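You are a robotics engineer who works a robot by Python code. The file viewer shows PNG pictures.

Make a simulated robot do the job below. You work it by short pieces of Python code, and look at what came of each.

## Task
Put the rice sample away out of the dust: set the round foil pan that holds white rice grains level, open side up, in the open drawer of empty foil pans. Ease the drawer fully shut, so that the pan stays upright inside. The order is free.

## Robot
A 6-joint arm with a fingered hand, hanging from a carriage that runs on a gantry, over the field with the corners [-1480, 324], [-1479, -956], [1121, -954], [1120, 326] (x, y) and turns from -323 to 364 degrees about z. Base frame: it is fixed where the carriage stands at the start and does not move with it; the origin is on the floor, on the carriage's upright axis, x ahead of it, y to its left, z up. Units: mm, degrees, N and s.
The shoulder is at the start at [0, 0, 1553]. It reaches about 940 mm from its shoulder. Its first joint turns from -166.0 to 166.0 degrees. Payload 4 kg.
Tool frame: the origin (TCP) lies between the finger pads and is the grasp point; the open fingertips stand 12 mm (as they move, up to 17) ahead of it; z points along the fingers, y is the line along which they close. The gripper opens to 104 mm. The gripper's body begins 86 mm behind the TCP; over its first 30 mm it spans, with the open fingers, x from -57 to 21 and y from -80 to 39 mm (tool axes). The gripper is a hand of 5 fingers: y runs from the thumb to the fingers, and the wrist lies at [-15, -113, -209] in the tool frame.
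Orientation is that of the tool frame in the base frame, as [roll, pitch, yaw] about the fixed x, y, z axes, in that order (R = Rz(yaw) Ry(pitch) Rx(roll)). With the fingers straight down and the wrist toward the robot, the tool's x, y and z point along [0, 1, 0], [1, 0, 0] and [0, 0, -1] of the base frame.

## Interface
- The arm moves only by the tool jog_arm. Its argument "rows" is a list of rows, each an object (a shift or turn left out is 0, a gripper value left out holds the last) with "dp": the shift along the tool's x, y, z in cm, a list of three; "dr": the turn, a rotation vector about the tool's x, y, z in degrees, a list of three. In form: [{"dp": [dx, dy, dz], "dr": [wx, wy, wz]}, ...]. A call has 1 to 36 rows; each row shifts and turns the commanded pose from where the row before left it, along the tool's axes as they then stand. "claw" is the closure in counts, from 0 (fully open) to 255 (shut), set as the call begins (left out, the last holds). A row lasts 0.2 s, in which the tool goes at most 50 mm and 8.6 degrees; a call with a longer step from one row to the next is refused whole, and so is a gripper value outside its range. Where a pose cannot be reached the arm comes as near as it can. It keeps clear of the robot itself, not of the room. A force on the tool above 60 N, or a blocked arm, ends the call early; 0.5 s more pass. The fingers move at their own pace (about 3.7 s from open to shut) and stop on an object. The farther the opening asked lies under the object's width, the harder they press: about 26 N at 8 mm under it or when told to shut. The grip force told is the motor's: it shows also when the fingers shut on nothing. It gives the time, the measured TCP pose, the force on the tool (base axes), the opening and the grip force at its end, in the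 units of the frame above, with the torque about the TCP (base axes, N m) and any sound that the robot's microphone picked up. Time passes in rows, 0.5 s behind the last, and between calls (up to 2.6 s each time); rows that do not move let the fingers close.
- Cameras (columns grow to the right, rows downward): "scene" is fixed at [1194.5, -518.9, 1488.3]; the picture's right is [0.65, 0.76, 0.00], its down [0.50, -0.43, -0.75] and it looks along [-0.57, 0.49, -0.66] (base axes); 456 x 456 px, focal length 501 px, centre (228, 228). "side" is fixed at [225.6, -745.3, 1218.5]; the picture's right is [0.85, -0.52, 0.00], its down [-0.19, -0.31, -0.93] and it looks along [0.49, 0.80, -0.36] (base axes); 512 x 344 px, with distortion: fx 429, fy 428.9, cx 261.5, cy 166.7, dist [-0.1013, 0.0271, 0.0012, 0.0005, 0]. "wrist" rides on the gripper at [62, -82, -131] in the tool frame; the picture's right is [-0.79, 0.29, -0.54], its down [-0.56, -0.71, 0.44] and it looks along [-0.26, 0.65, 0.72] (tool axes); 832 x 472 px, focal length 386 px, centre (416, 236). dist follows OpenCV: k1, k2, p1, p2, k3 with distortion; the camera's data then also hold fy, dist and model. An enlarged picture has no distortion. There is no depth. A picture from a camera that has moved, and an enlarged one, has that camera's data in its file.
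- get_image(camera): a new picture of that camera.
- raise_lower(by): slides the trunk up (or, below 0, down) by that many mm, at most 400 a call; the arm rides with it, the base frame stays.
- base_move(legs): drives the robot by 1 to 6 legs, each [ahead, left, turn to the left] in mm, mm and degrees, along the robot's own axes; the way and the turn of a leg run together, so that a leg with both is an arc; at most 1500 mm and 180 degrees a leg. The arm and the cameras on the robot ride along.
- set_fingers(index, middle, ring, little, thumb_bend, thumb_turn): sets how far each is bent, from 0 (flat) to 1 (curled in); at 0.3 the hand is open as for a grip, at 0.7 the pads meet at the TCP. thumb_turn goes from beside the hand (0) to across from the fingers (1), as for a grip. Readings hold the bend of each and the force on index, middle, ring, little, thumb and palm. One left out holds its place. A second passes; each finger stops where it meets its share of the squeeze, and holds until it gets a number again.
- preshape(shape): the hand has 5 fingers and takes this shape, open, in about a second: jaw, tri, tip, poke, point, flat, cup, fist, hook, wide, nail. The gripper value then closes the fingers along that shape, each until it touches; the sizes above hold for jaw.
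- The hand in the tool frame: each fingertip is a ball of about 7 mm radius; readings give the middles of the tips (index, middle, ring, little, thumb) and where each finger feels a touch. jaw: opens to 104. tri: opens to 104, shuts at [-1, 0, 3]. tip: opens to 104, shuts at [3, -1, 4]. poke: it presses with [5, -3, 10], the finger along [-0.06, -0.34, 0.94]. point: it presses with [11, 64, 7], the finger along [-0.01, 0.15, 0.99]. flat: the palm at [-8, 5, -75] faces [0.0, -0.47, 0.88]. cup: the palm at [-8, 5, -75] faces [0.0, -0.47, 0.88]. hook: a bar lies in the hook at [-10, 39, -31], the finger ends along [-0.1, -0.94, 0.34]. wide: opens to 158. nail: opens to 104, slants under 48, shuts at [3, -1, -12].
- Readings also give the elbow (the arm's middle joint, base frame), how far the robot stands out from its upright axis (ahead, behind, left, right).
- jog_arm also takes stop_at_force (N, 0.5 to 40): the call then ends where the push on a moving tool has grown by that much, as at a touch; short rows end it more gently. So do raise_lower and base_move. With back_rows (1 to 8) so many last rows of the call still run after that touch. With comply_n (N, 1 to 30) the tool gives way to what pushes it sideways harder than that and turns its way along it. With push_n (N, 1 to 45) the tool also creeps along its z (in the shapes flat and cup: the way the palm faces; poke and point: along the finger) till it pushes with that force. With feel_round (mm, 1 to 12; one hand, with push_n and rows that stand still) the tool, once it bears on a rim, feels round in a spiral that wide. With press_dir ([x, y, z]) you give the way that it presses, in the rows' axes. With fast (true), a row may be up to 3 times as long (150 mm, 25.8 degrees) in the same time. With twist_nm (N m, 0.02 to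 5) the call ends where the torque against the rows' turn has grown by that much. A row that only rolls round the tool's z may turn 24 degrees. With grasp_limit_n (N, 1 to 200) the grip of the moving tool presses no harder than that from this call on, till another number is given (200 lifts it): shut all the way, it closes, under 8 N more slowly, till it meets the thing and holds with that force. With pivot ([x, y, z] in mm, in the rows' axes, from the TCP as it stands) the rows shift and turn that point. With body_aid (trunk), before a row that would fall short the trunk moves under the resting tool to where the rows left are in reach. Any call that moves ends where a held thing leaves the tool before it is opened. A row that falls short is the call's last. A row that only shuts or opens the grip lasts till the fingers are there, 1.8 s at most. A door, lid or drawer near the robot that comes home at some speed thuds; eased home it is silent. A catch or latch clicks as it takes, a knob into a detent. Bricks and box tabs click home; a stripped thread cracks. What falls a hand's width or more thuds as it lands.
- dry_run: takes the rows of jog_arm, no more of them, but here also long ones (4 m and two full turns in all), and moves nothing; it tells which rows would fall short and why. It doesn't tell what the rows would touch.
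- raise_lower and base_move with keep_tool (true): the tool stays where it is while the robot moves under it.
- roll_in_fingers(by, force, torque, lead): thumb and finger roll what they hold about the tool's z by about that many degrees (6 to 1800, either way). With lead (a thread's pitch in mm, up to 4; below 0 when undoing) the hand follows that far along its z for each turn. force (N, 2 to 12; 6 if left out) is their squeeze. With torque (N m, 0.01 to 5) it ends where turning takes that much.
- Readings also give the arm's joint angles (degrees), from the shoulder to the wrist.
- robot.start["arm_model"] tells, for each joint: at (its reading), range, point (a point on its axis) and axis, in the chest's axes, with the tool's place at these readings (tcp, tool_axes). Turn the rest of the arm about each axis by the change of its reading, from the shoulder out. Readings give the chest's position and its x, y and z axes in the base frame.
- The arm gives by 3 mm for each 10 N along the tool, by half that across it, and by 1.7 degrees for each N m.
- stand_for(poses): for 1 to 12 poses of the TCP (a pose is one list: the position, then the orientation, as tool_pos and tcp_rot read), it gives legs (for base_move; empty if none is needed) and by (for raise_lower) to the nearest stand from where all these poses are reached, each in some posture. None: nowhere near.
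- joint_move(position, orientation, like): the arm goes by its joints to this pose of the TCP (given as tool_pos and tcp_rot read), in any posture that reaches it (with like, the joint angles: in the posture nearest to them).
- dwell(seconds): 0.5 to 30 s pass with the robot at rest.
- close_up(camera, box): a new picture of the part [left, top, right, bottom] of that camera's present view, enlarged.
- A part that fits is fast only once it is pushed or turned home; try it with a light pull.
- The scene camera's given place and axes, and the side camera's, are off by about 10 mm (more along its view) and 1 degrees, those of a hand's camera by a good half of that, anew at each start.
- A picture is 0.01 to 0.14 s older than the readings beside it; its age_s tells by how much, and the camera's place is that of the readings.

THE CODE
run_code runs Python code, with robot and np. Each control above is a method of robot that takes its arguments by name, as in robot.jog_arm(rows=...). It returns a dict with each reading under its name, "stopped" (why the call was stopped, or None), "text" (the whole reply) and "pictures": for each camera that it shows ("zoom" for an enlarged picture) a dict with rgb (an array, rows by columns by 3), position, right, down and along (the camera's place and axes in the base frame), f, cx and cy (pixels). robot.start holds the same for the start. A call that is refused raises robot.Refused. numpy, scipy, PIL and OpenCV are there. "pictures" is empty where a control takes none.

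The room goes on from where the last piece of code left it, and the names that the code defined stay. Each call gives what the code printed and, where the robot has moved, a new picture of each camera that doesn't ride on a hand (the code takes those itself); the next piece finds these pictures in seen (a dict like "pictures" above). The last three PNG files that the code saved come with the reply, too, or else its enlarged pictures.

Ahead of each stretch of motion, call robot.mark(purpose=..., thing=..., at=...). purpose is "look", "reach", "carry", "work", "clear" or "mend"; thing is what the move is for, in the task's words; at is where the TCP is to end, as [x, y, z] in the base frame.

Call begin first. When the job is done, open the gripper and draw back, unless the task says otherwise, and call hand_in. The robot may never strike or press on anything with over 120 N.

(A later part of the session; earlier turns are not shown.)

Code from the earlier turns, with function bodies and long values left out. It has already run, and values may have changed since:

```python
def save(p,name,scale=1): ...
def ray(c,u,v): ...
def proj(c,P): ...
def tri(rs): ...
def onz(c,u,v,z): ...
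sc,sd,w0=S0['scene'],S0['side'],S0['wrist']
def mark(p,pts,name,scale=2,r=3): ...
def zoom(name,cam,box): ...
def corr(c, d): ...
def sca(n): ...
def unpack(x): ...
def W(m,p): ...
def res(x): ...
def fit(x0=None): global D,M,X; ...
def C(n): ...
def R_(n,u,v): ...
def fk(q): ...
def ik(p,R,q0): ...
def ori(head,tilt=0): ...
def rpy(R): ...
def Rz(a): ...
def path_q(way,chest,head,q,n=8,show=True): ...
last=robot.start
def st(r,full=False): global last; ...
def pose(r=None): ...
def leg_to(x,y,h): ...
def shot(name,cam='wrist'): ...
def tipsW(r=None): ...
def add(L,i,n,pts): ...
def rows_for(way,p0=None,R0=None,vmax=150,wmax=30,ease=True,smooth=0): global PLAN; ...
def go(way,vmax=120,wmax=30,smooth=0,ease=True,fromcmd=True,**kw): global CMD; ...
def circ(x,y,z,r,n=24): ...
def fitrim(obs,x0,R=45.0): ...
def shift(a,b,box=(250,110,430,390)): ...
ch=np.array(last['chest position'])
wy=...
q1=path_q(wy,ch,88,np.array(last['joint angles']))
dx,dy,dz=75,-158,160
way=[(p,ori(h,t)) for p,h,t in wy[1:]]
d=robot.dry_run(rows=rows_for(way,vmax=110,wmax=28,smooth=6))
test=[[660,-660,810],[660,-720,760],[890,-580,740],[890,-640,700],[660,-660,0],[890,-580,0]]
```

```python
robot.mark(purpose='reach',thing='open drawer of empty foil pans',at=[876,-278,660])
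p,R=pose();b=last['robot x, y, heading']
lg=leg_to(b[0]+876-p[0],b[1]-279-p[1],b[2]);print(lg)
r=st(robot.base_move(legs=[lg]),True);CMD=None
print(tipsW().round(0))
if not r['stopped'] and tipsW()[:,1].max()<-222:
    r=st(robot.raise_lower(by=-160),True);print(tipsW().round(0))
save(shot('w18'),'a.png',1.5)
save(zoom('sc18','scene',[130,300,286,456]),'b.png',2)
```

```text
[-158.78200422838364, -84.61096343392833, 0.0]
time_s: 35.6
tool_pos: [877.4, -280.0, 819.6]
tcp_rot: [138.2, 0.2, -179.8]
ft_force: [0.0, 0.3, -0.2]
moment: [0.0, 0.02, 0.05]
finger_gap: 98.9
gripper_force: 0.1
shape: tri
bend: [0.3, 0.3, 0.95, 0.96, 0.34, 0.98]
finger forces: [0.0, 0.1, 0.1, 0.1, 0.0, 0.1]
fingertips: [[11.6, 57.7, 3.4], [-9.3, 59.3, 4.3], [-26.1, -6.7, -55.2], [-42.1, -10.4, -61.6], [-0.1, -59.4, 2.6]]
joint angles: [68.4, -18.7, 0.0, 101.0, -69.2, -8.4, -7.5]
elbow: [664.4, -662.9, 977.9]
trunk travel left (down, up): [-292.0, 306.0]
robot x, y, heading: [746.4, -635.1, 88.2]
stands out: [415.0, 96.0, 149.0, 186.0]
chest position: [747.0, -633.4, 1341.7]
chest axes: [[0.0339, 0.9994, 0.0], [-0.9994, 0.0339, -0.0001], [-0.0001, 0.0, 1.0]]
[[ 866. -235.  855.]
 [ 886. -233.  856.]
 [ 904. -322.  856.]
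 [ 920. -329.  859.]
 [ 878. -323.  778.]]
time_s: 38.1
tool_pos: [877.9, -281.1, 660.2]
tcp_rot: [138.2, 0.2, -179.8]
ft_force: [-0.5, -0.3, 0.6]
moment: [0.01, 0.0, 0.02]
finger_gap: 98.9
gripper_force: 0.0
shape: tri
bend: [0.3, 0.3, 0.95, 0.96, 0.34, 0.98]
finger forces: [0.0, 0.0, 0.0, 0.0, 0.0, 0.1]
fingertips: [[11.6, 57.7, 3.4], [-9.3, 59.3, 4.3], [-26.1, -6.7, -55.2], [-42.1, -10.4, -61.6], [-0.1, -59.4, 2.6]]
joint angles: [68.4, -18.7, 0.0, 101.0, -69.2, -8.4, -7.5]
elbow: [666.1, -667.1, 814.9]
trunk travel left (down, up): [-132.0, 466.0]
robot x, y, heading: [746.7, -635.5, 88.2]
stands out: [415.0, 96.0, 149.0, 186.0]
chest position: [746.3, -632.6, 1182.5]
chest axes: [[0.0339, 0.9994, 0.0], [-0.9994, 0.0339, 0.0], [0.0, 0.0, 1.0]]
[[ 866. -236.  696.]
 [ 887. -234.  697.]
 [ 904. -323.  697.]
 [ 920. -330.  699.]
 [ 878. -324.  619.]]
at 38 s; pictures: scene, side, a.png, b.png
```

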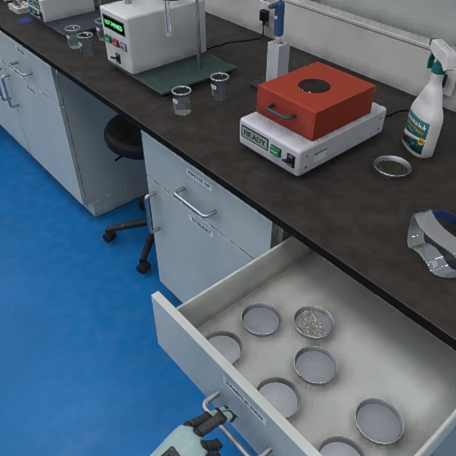

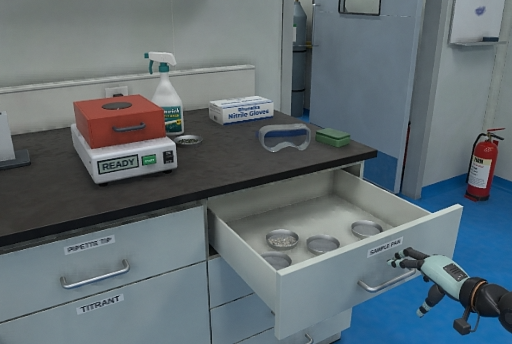

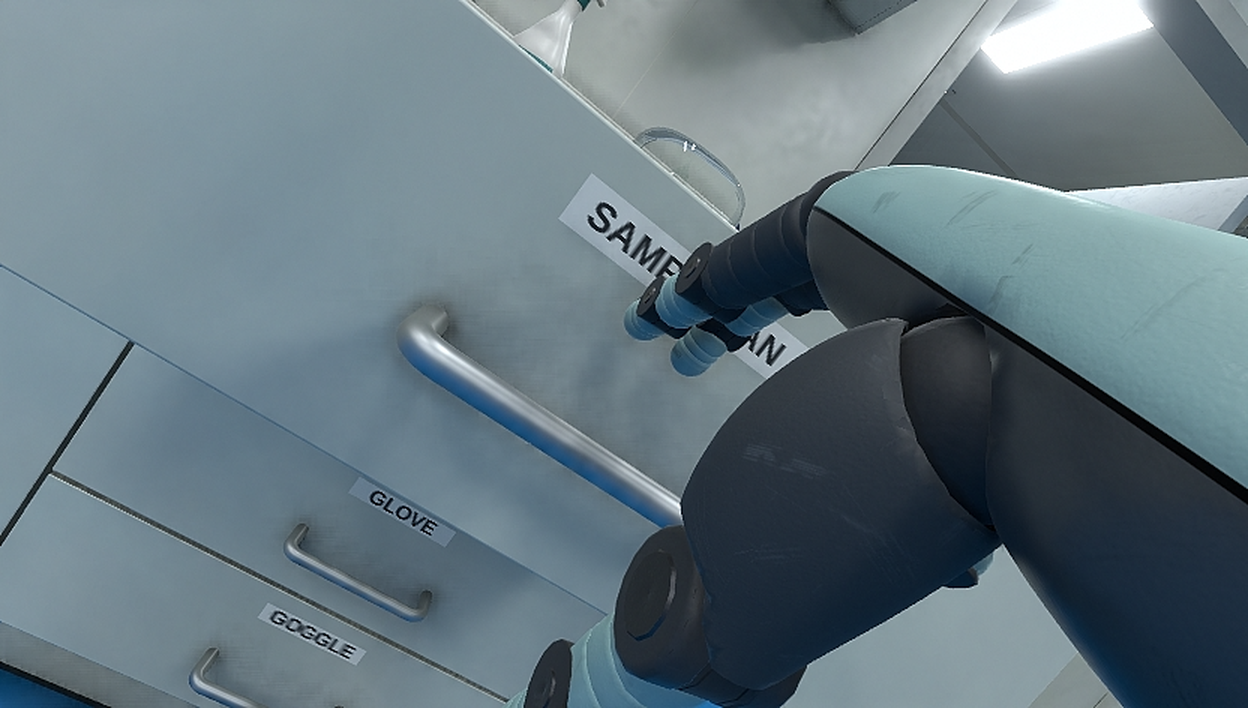

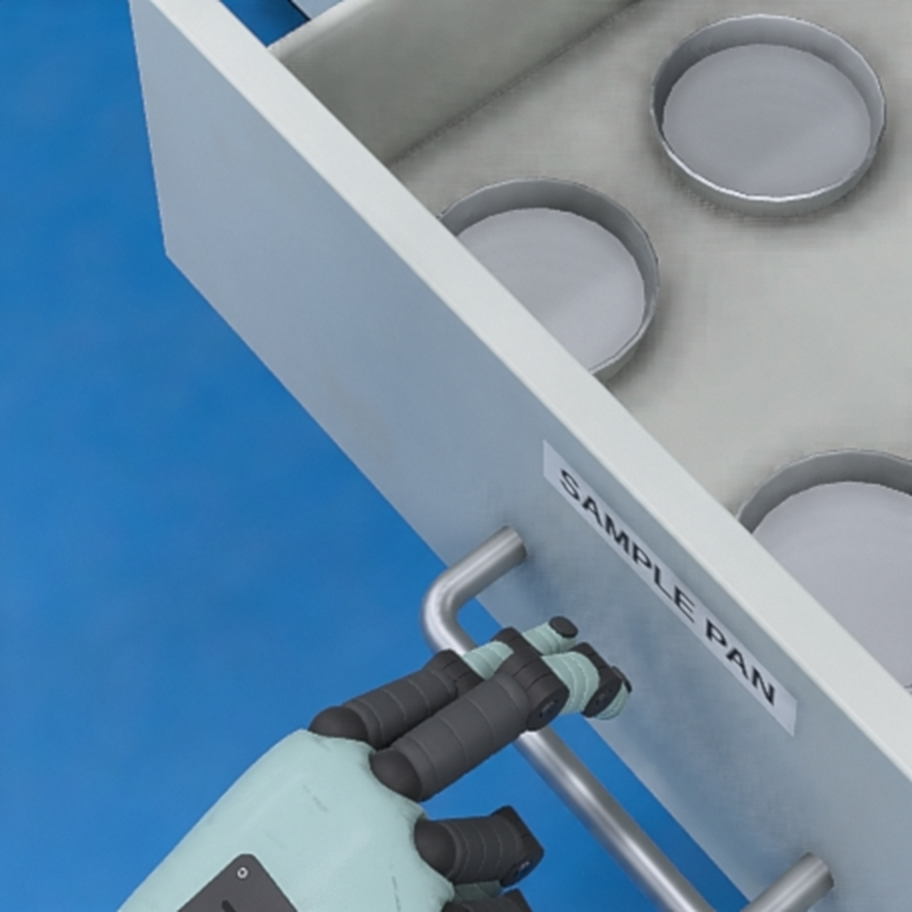

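```python
robot.mark(purpose='work',thing='open drawer of empty foil pans',at=[877,82,660])
print(robot.dry_run(rows=rows_for([((877,96,660),ori(90,42))],vmax=100))['text'])
r=go([((877,-200,660),ori(90,42))],vmax=25,ease=False,stop_at_force=25)
print(r['fingertips'],tipsW().round(1))
zoom('sc19','scene',[140,230,366,456])
def front(dy): return [W(M,(x,M.yF+dy,z)) for x in (M.xL,M.xR) for z in (M.zT,M.zB)]
mark(C('sc19'),front(58),'b.png',2)
```

```text
every row is in reach
fingertips at the last pose, as now bent (base frame): [[866.0, 142.0, 697.0], [887.0, 144.0, 697.0], [903.0, 55.0, 697.0], [919.0, 48.0, 700.0], [877.0, 55.0, 620.0]]
{'stopped': None, 'time_s': 41.9, 'tool_pos': [877.3, -202.3, 659.5], 'tcp_rot': [137.8, 0.1, 179.8], 'ft_force': [0.7, -2.6, 0.0], 'finger_gap': 97.9, 'gripper_force': 0.0, 'finger forces': [0.1, 2.8, 0.0, 0.0, 0.1, 0.1], 'joint angles': [45.9, -12.8, 0.0, 96.8, -47.1, -6.9, -4.5]}
['touch: [-, [-9.3, 61.3, 11.6], -, -, -]', "joints allow a turn about the tool's z of: [110.0, -40.0]"]
[[10.4, 56.5, 2.8], [-10.1, 57.4, 4.3], [-26.1, -6.7, -55.2], [-42.1, -10.4, -61.6], [-0.1, -59.4, 2.6]] [[ 867.  -158.5  695.4]
 [ 887.5 -156.9  694.9]
 [ 903.2 -244.4  695.9]
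 [ 919.2 -251.5  698.2]
 [ 877.3 -244.6  617.7]]
at 42 s; pictures: scene, side, b.png
```

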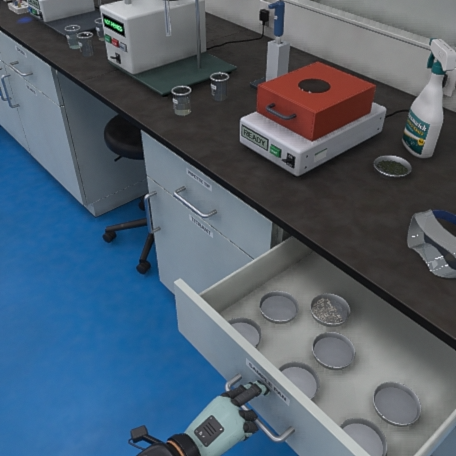

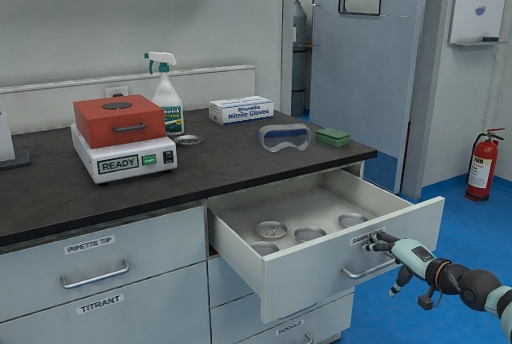

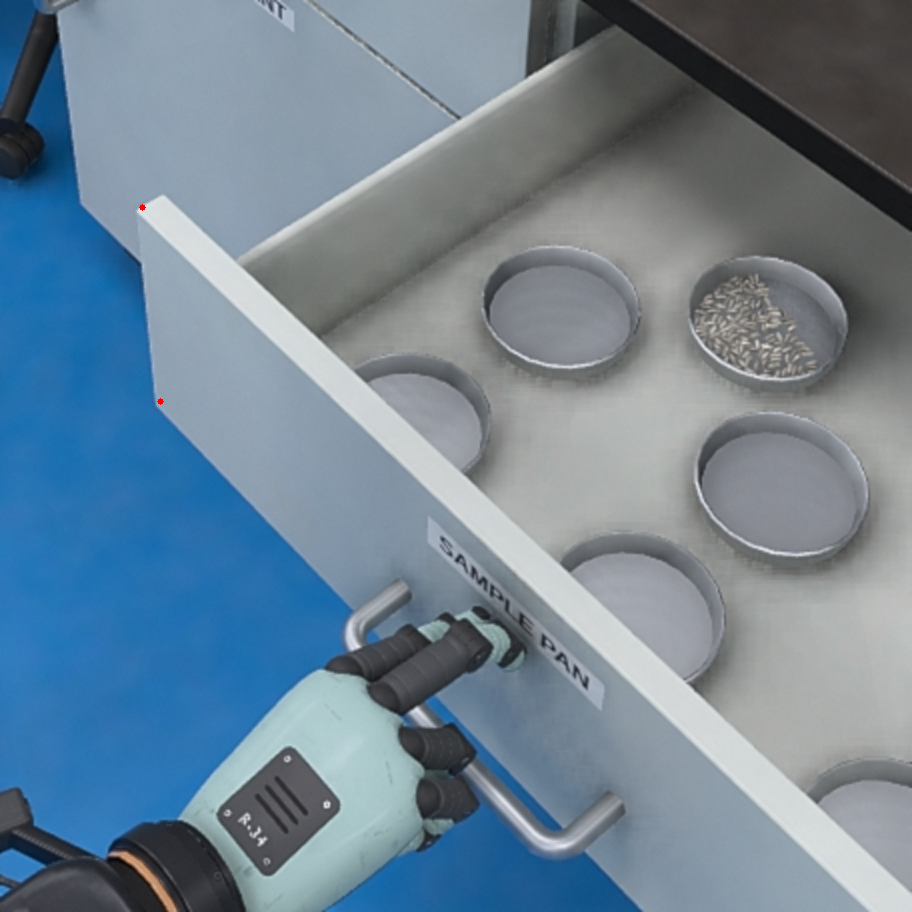

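```python
r=go([((877,47,660),ori(90,42))],vmax=45)
print(tipsW().round(1))
zoom('sc20','scene',[240,190,456,406]);mark(C('sc20'),front(302),'a.png',2)
save(zoom('sd20','side',[185,140,405,288]),'b.png',2)
save(shot('w20'),'c.png',1.5)
```

```text
{'stopped': None, 'time_s': 50.3, 'tool_pos': [875.0, 46.0, 661.2], 'tcp_rot': [138.0, 0.1, 180.0], 'ft_force': [-0.1, -2.3, -1.5], 'finger_gap': 98.0, 'gripper_force': 0.2, 'finger forces': [0.1, 2.4, 0.0, 0.0, 0.0, 0.0], 'joint angles': [18.9, 22.0, 0.0, 55.1, -20.3, 1.1, -4.6]}
['touch: [-, [-9.8, 62.1, 12.4], -, -, -]', "joints allow a turn about the tool's z of: [170.0, -40.0]"]
[[864.5  89.9 696.9]
 [885.   93.  697.8]
 [901.    4.1 697.8]
 [917.   -2.9 700.1]
 [875.2   3.6 619.5]]
at 51 s; pictures: scene, side, a.png, b.png, c.png
```

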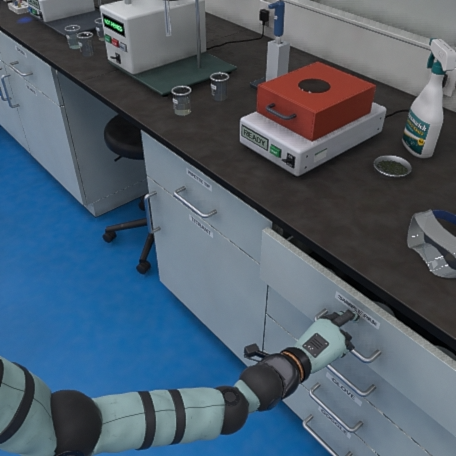

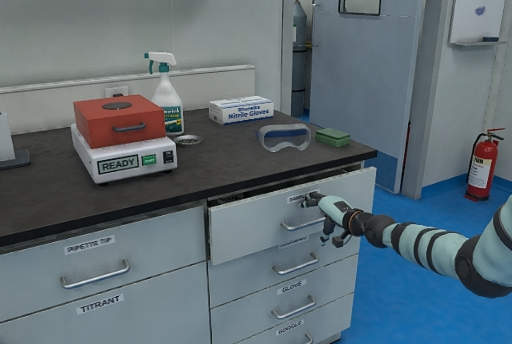

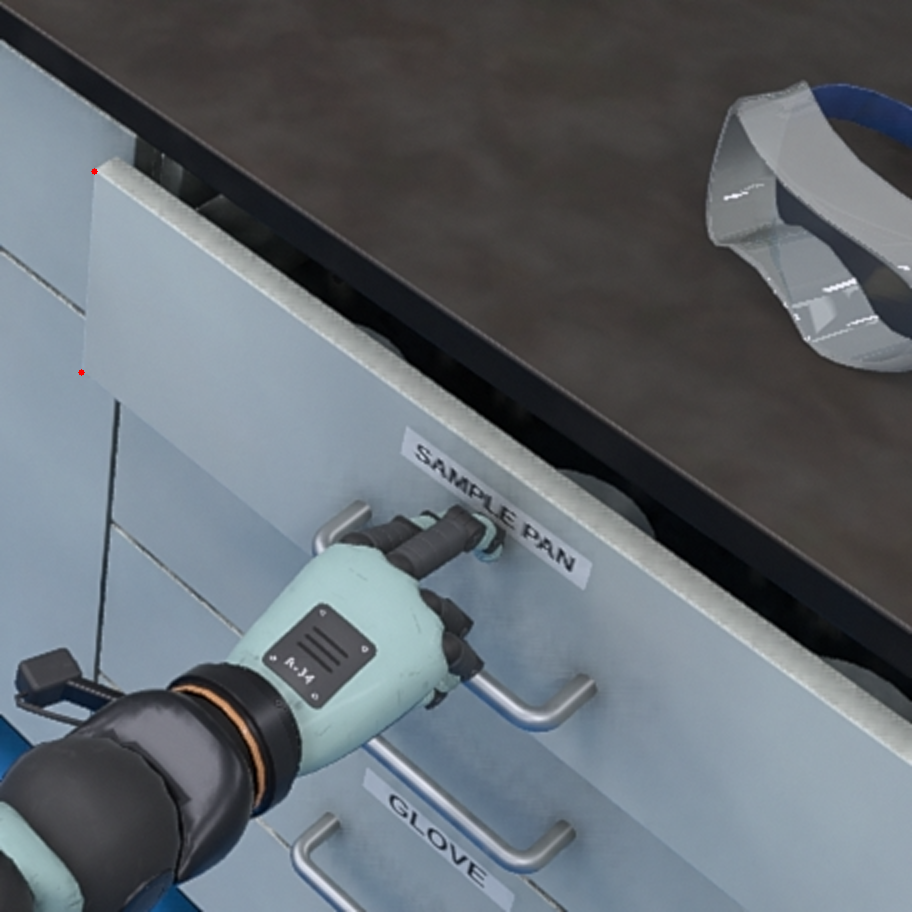

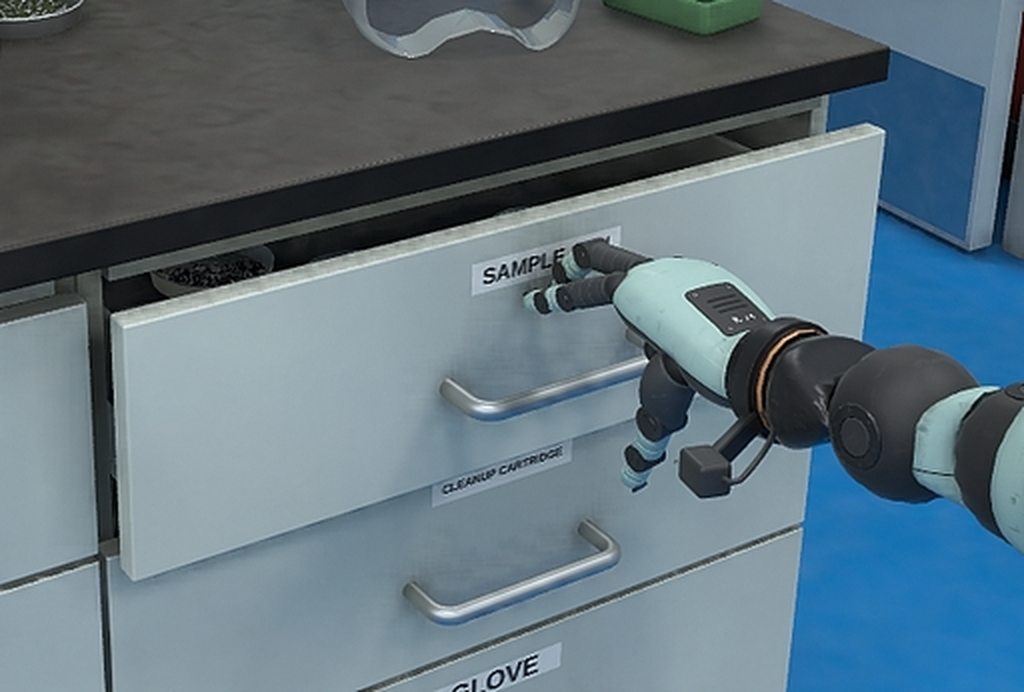

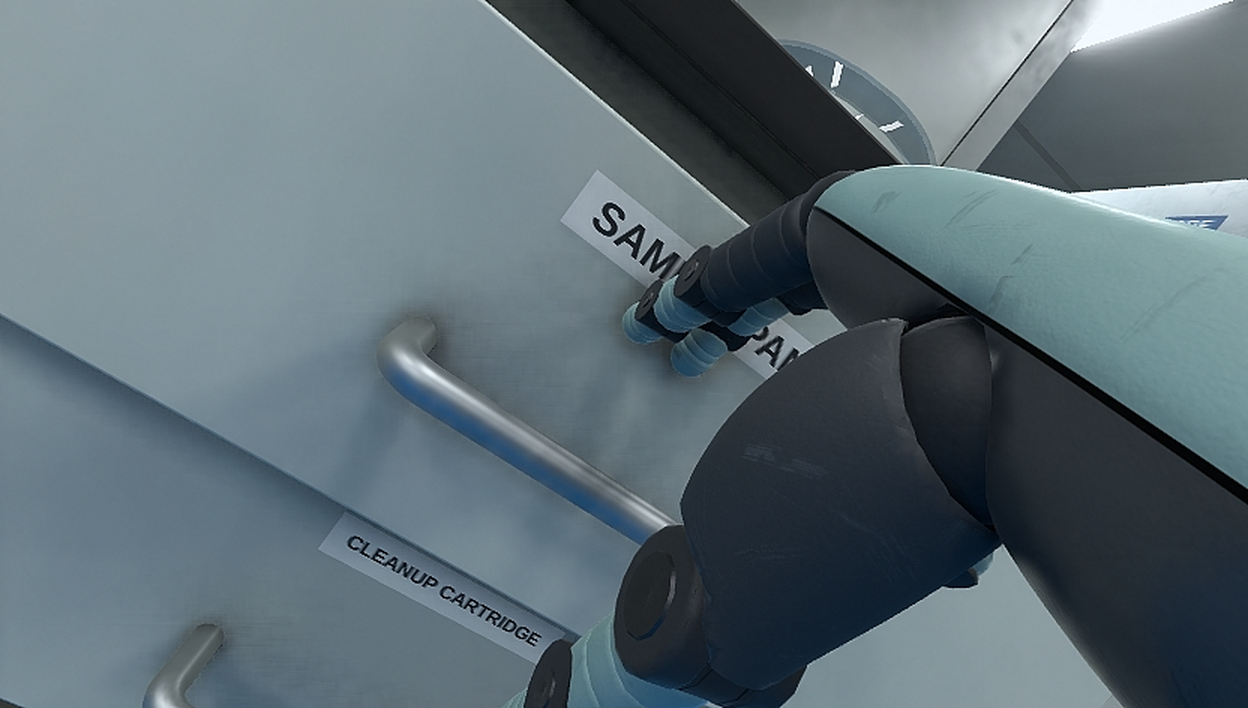

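```python
g=zoom('sd20b','side',[195,180,281,238]);im=(255*(g['rgb']/255.)**0.55).astype(np.uint8);save(im,'c.png',2)
r=go([((877,92,660),ori(90,42))],vmax=12,ease=False,stop_at_force=10)
print(r['text']);print(tipsW().round(1))
zoom('sc21','scene',[240,190,456,406]);mark(C('sc21'),front(M.yN-M.yF),'a.png',2)
save(zoom('sd21','side',[185,140,405,288]),'b.png',2)
```

```text
{'stopped': "stopped in row 18: the force on the tool changed by as much as was asked; the commanded pose now lies on the row's line, as far along as the tool got", 'time_s': 57.3, 'tool_pos': [876.7, 83.4, 661.2], 'tcp_rot': [137.3, 0.1, 179.8], 'ft_force': [1.4, -5.2, -0.6], 'finger_gap': 97.3, 'gripper_force': 0.1, 'finger forces': [2.6, 2.6, 0.1, 0.0, 0.0, 0.1], 'joint angles': [17.1, 30.7, 0.0, 40.4, -18.7, 7.7, -6.2]}
['touch: [[6.4, 64.2, 7.3], [-9.4, 59.6, 13.0], -, -, -]', "joints allow a turn about the tool's z of: [90.0, -20.0]", 'heard: click', "stopped in row 18: the force on the tool changed by as much as was asked; the commanded pose now lies on the row's line, as far along as the tool got"]
time_s: 57.3
tool_pos: [876.7, 83.4, 661.2]
tcp_rot: [137.3, 0.1, 179.8]
ft_force: [1.4, -5.2, -0.6]
moment: [0.15, 0.06, -0.03]
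finger_gap: 97.3
gripper_force: 0.1
shape: tri
bend: [0.31, 0.31, 0.95, 0.96, 0.34, 0.98]
finger forces: [2.6, 2.6, 0.1, 0.0, 0.0, 0.1]
fingertips: [[11.0, 57.2, 4.1], [-8.8, 58.0, 4.4], [-26.1, -6.7, -55.2], [-42.1, -10.4, -61.6], [-0.1, -59.4, 2.6]]
touch: [[6.4, 64.2, 7.3], [-9.4, 59.6, 13.0], -, -, -]
joint angles: [17.1, 30.7, 0.0, 40.4, -18.7, 7.7, -6.2]
elbow: [820.1, -420.2, 877.9]
joints allow a turn about the tool's z of: [90.0, -20.0]
trunk travel left (down, up): [-132.0, 466.0]
robot x, y, heading: [746.7, -635.5, 88.2]
stands out: [777.0, 94.0, 94.0, 179.0]
chest position: [746.1, -635.9, 1181.6]
chest axes: [[0.0339, 0.9994, -0.0008], [-0.9994, 0.0339, -0.0002], [-0.0001, 0.0008, 1.0]]
heard: click
stopped in row 18: the force on the tool changed by as much as was asked; the commanded pose now lies on the row's line, as far along as the tool got
[[865.8 128.3 697. ]
 [885.6 129.  697.3]
 [902.6  41.  697.3]
 [918.6  33.8 699.5]
 [876.7  41.5 619. ]]
at 58 s; pictures: scene, side, c.png, a.png, b.png
```

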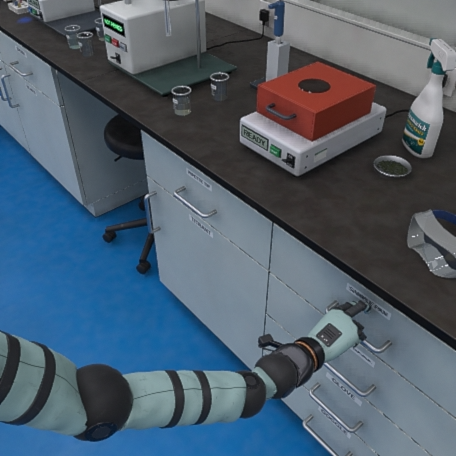

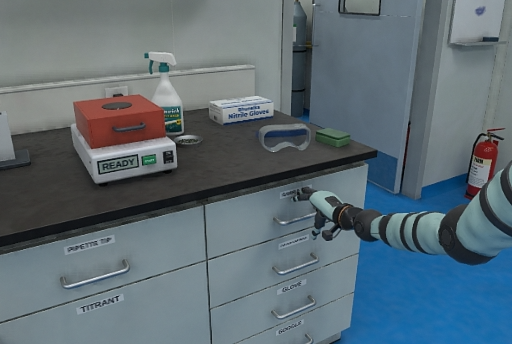

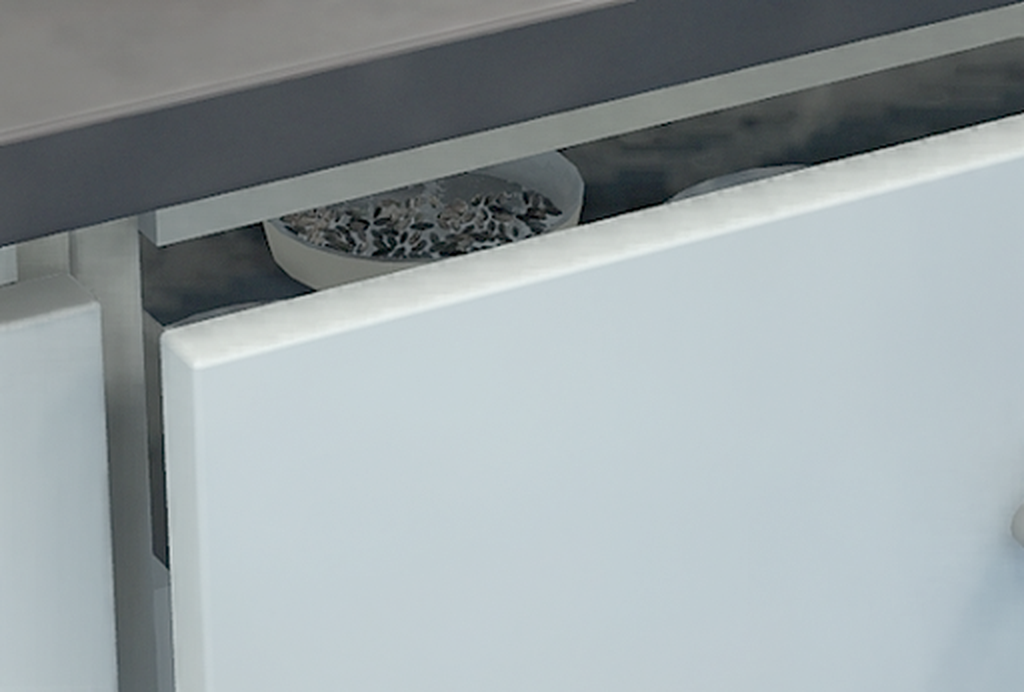

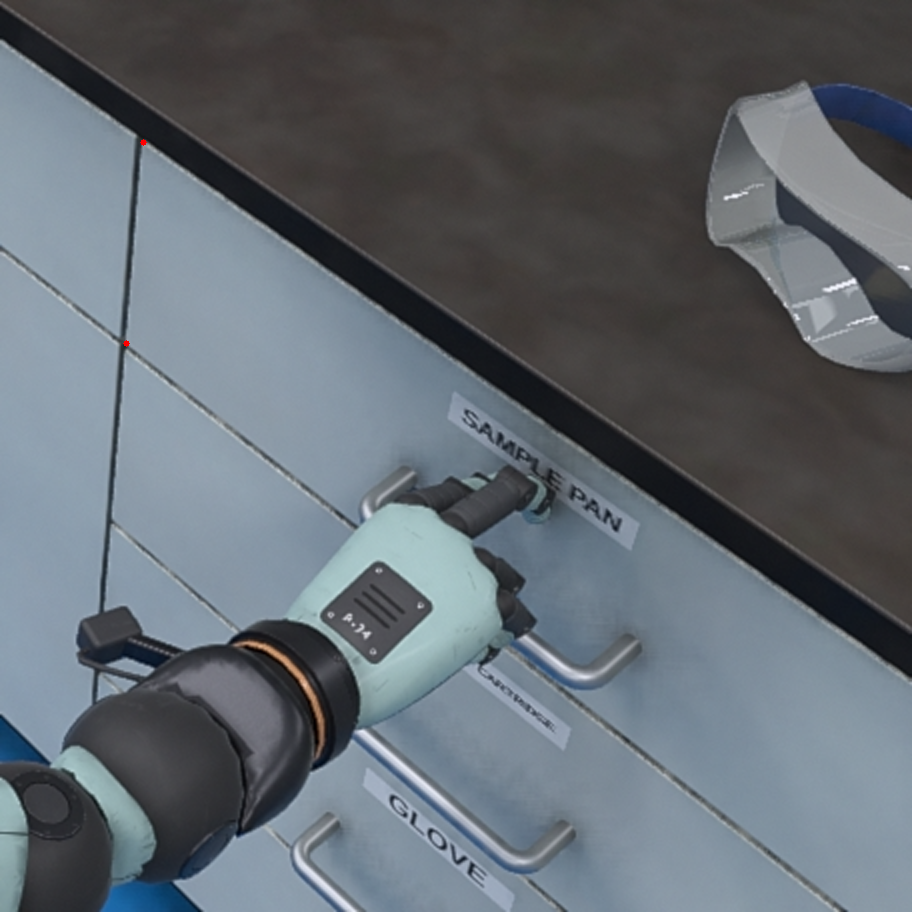

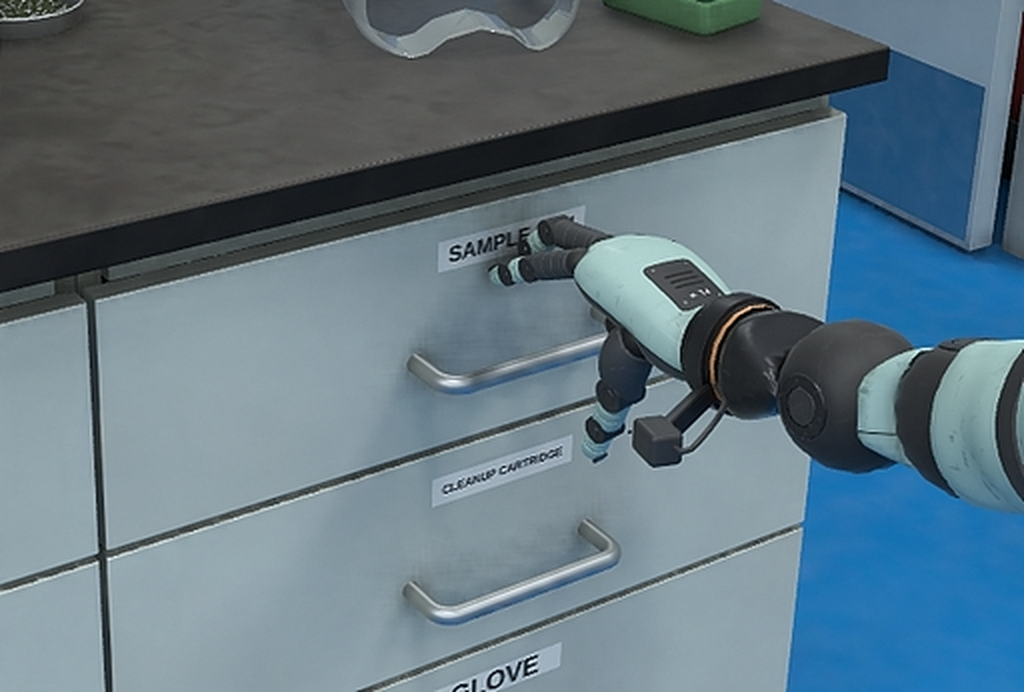

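```python
robot.mark(purpose='clear',thing='drawer of empty foil pans',at=[877,-80,700])
r=go([((877,30,663),ori(90,42)),((877,-80,700),ori(90,42))],vmax=110,smooth=15)
zoom('sc22','scene',[235,205,315,285]);mark(C('sc22'),front(M.yN-M.yF),'a.png',2,2)
save(zoom('sd22','side',[150,185,290,279]),'b.png',2)
e=shot('sc_end','scene')
save(np.hstack([sc['rgb'],e['rgb'],np.clip(3*np.abs(sc['rgb'].astype(int)-e['rgb']),0,255).astype(np.uint8)]),'c.png',1.4)
```

```text
{'stopped': None, 'time_s': 60.1, 'tool_pos': [877.4, -77.3, 702.2], 'tcp_rot': [138.4, -0.1, -179.7], 'ft_force': [-0.7, 0.0, -0.7], 'finger_gap': 95.9, 'gripper_force': 0.1, 'finger forces': [0.0, 0.0, 0.0, 0.0, 0.1, 0.1], 'joint angles': [28.2, 1.6, 0.0, 90.8, -30.7, -13.5, 1.5]}
["joints allow a turn about the tool's z of: [110.0, -70.0]"]
at 61 s; pictures: scene, side, a.png, b.png, c.png
```

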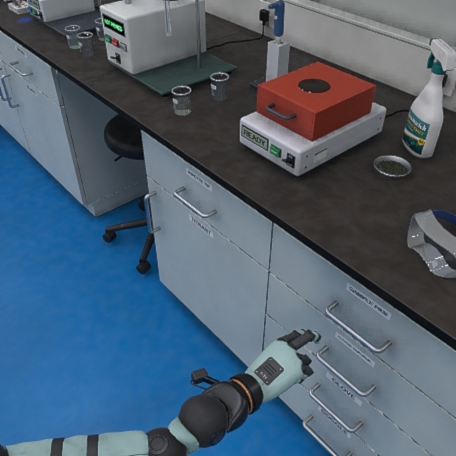

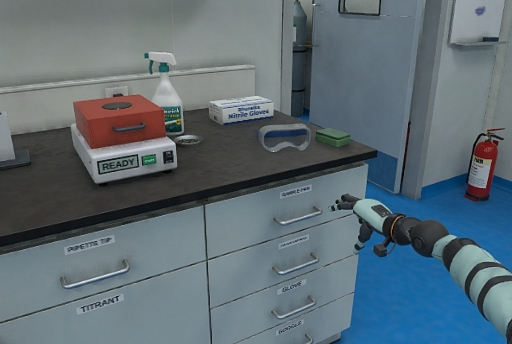

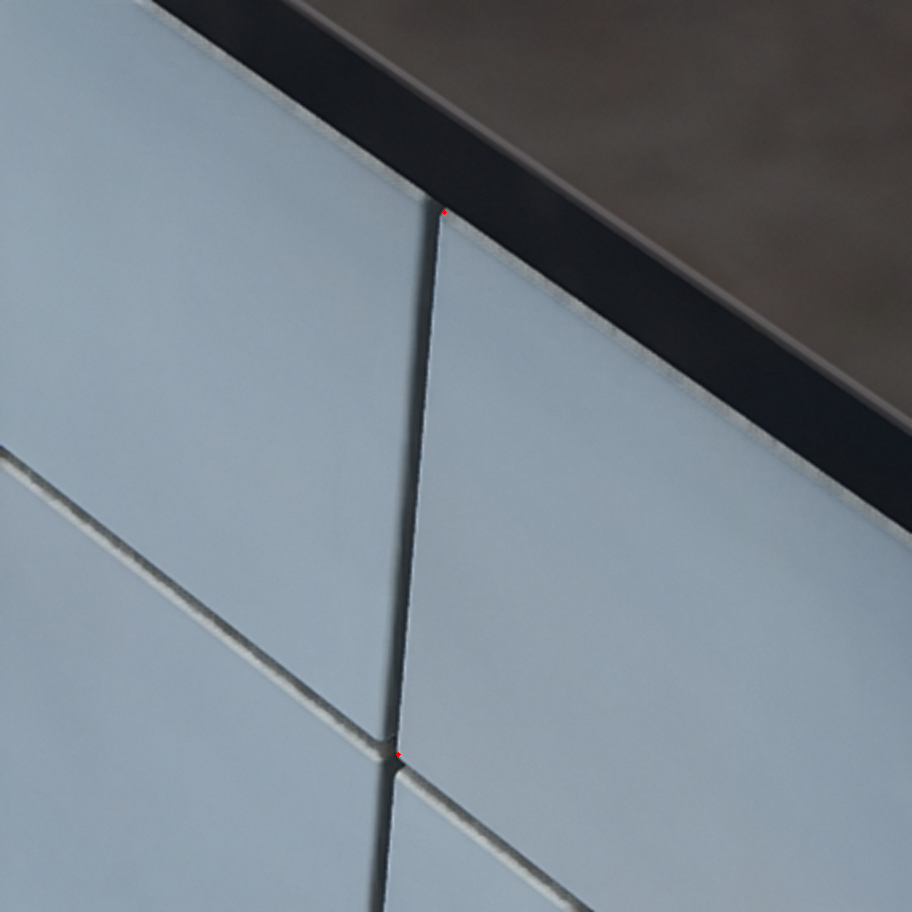

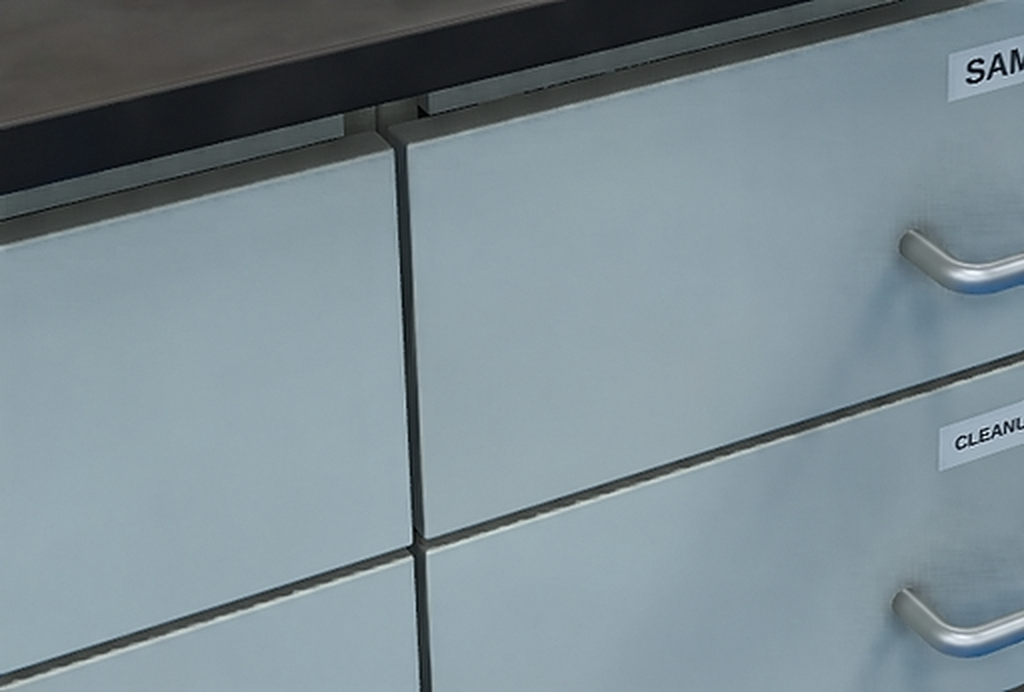

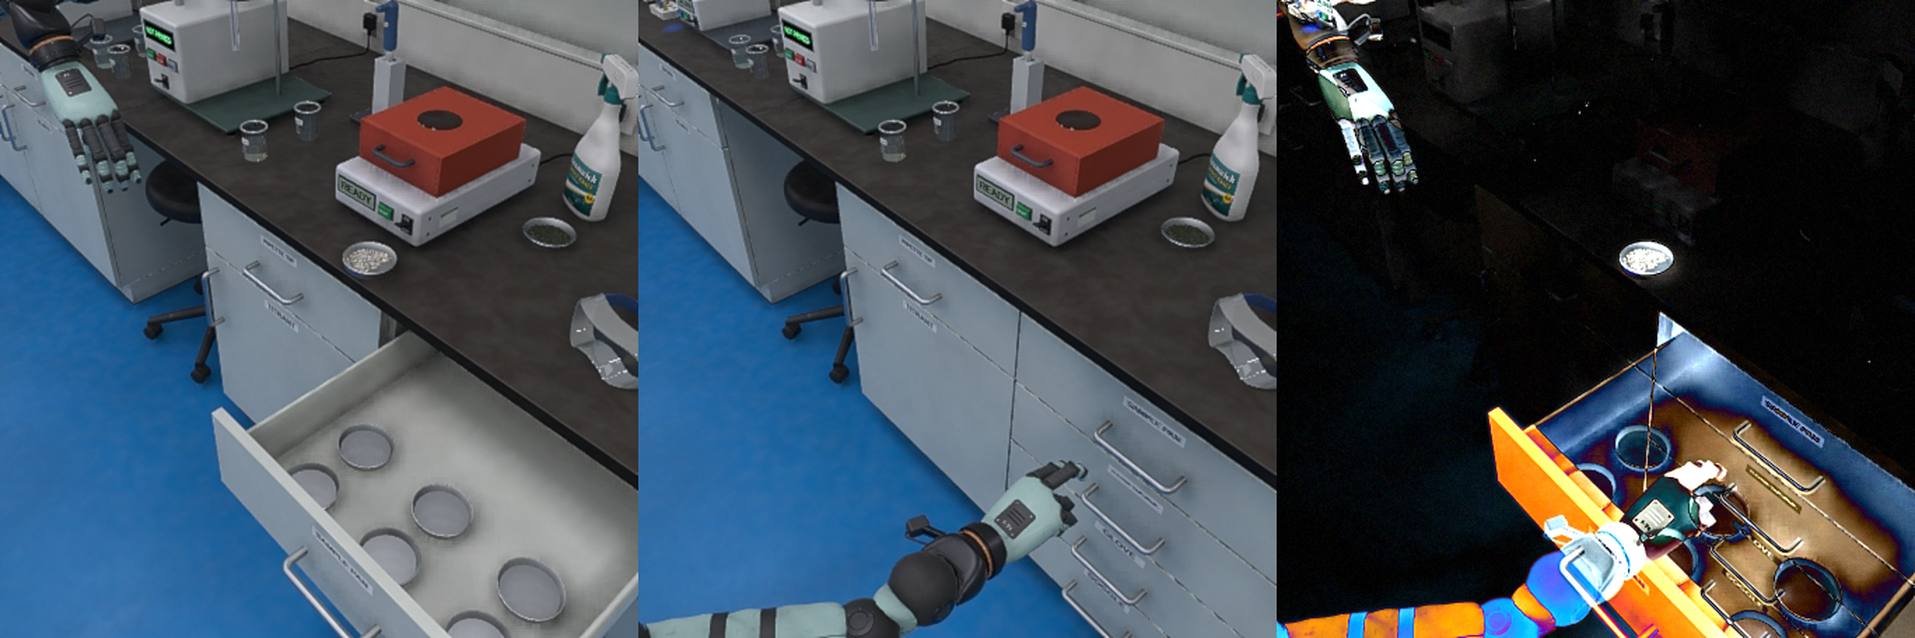

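Request:
hand_in()

```text
Handed in.
```

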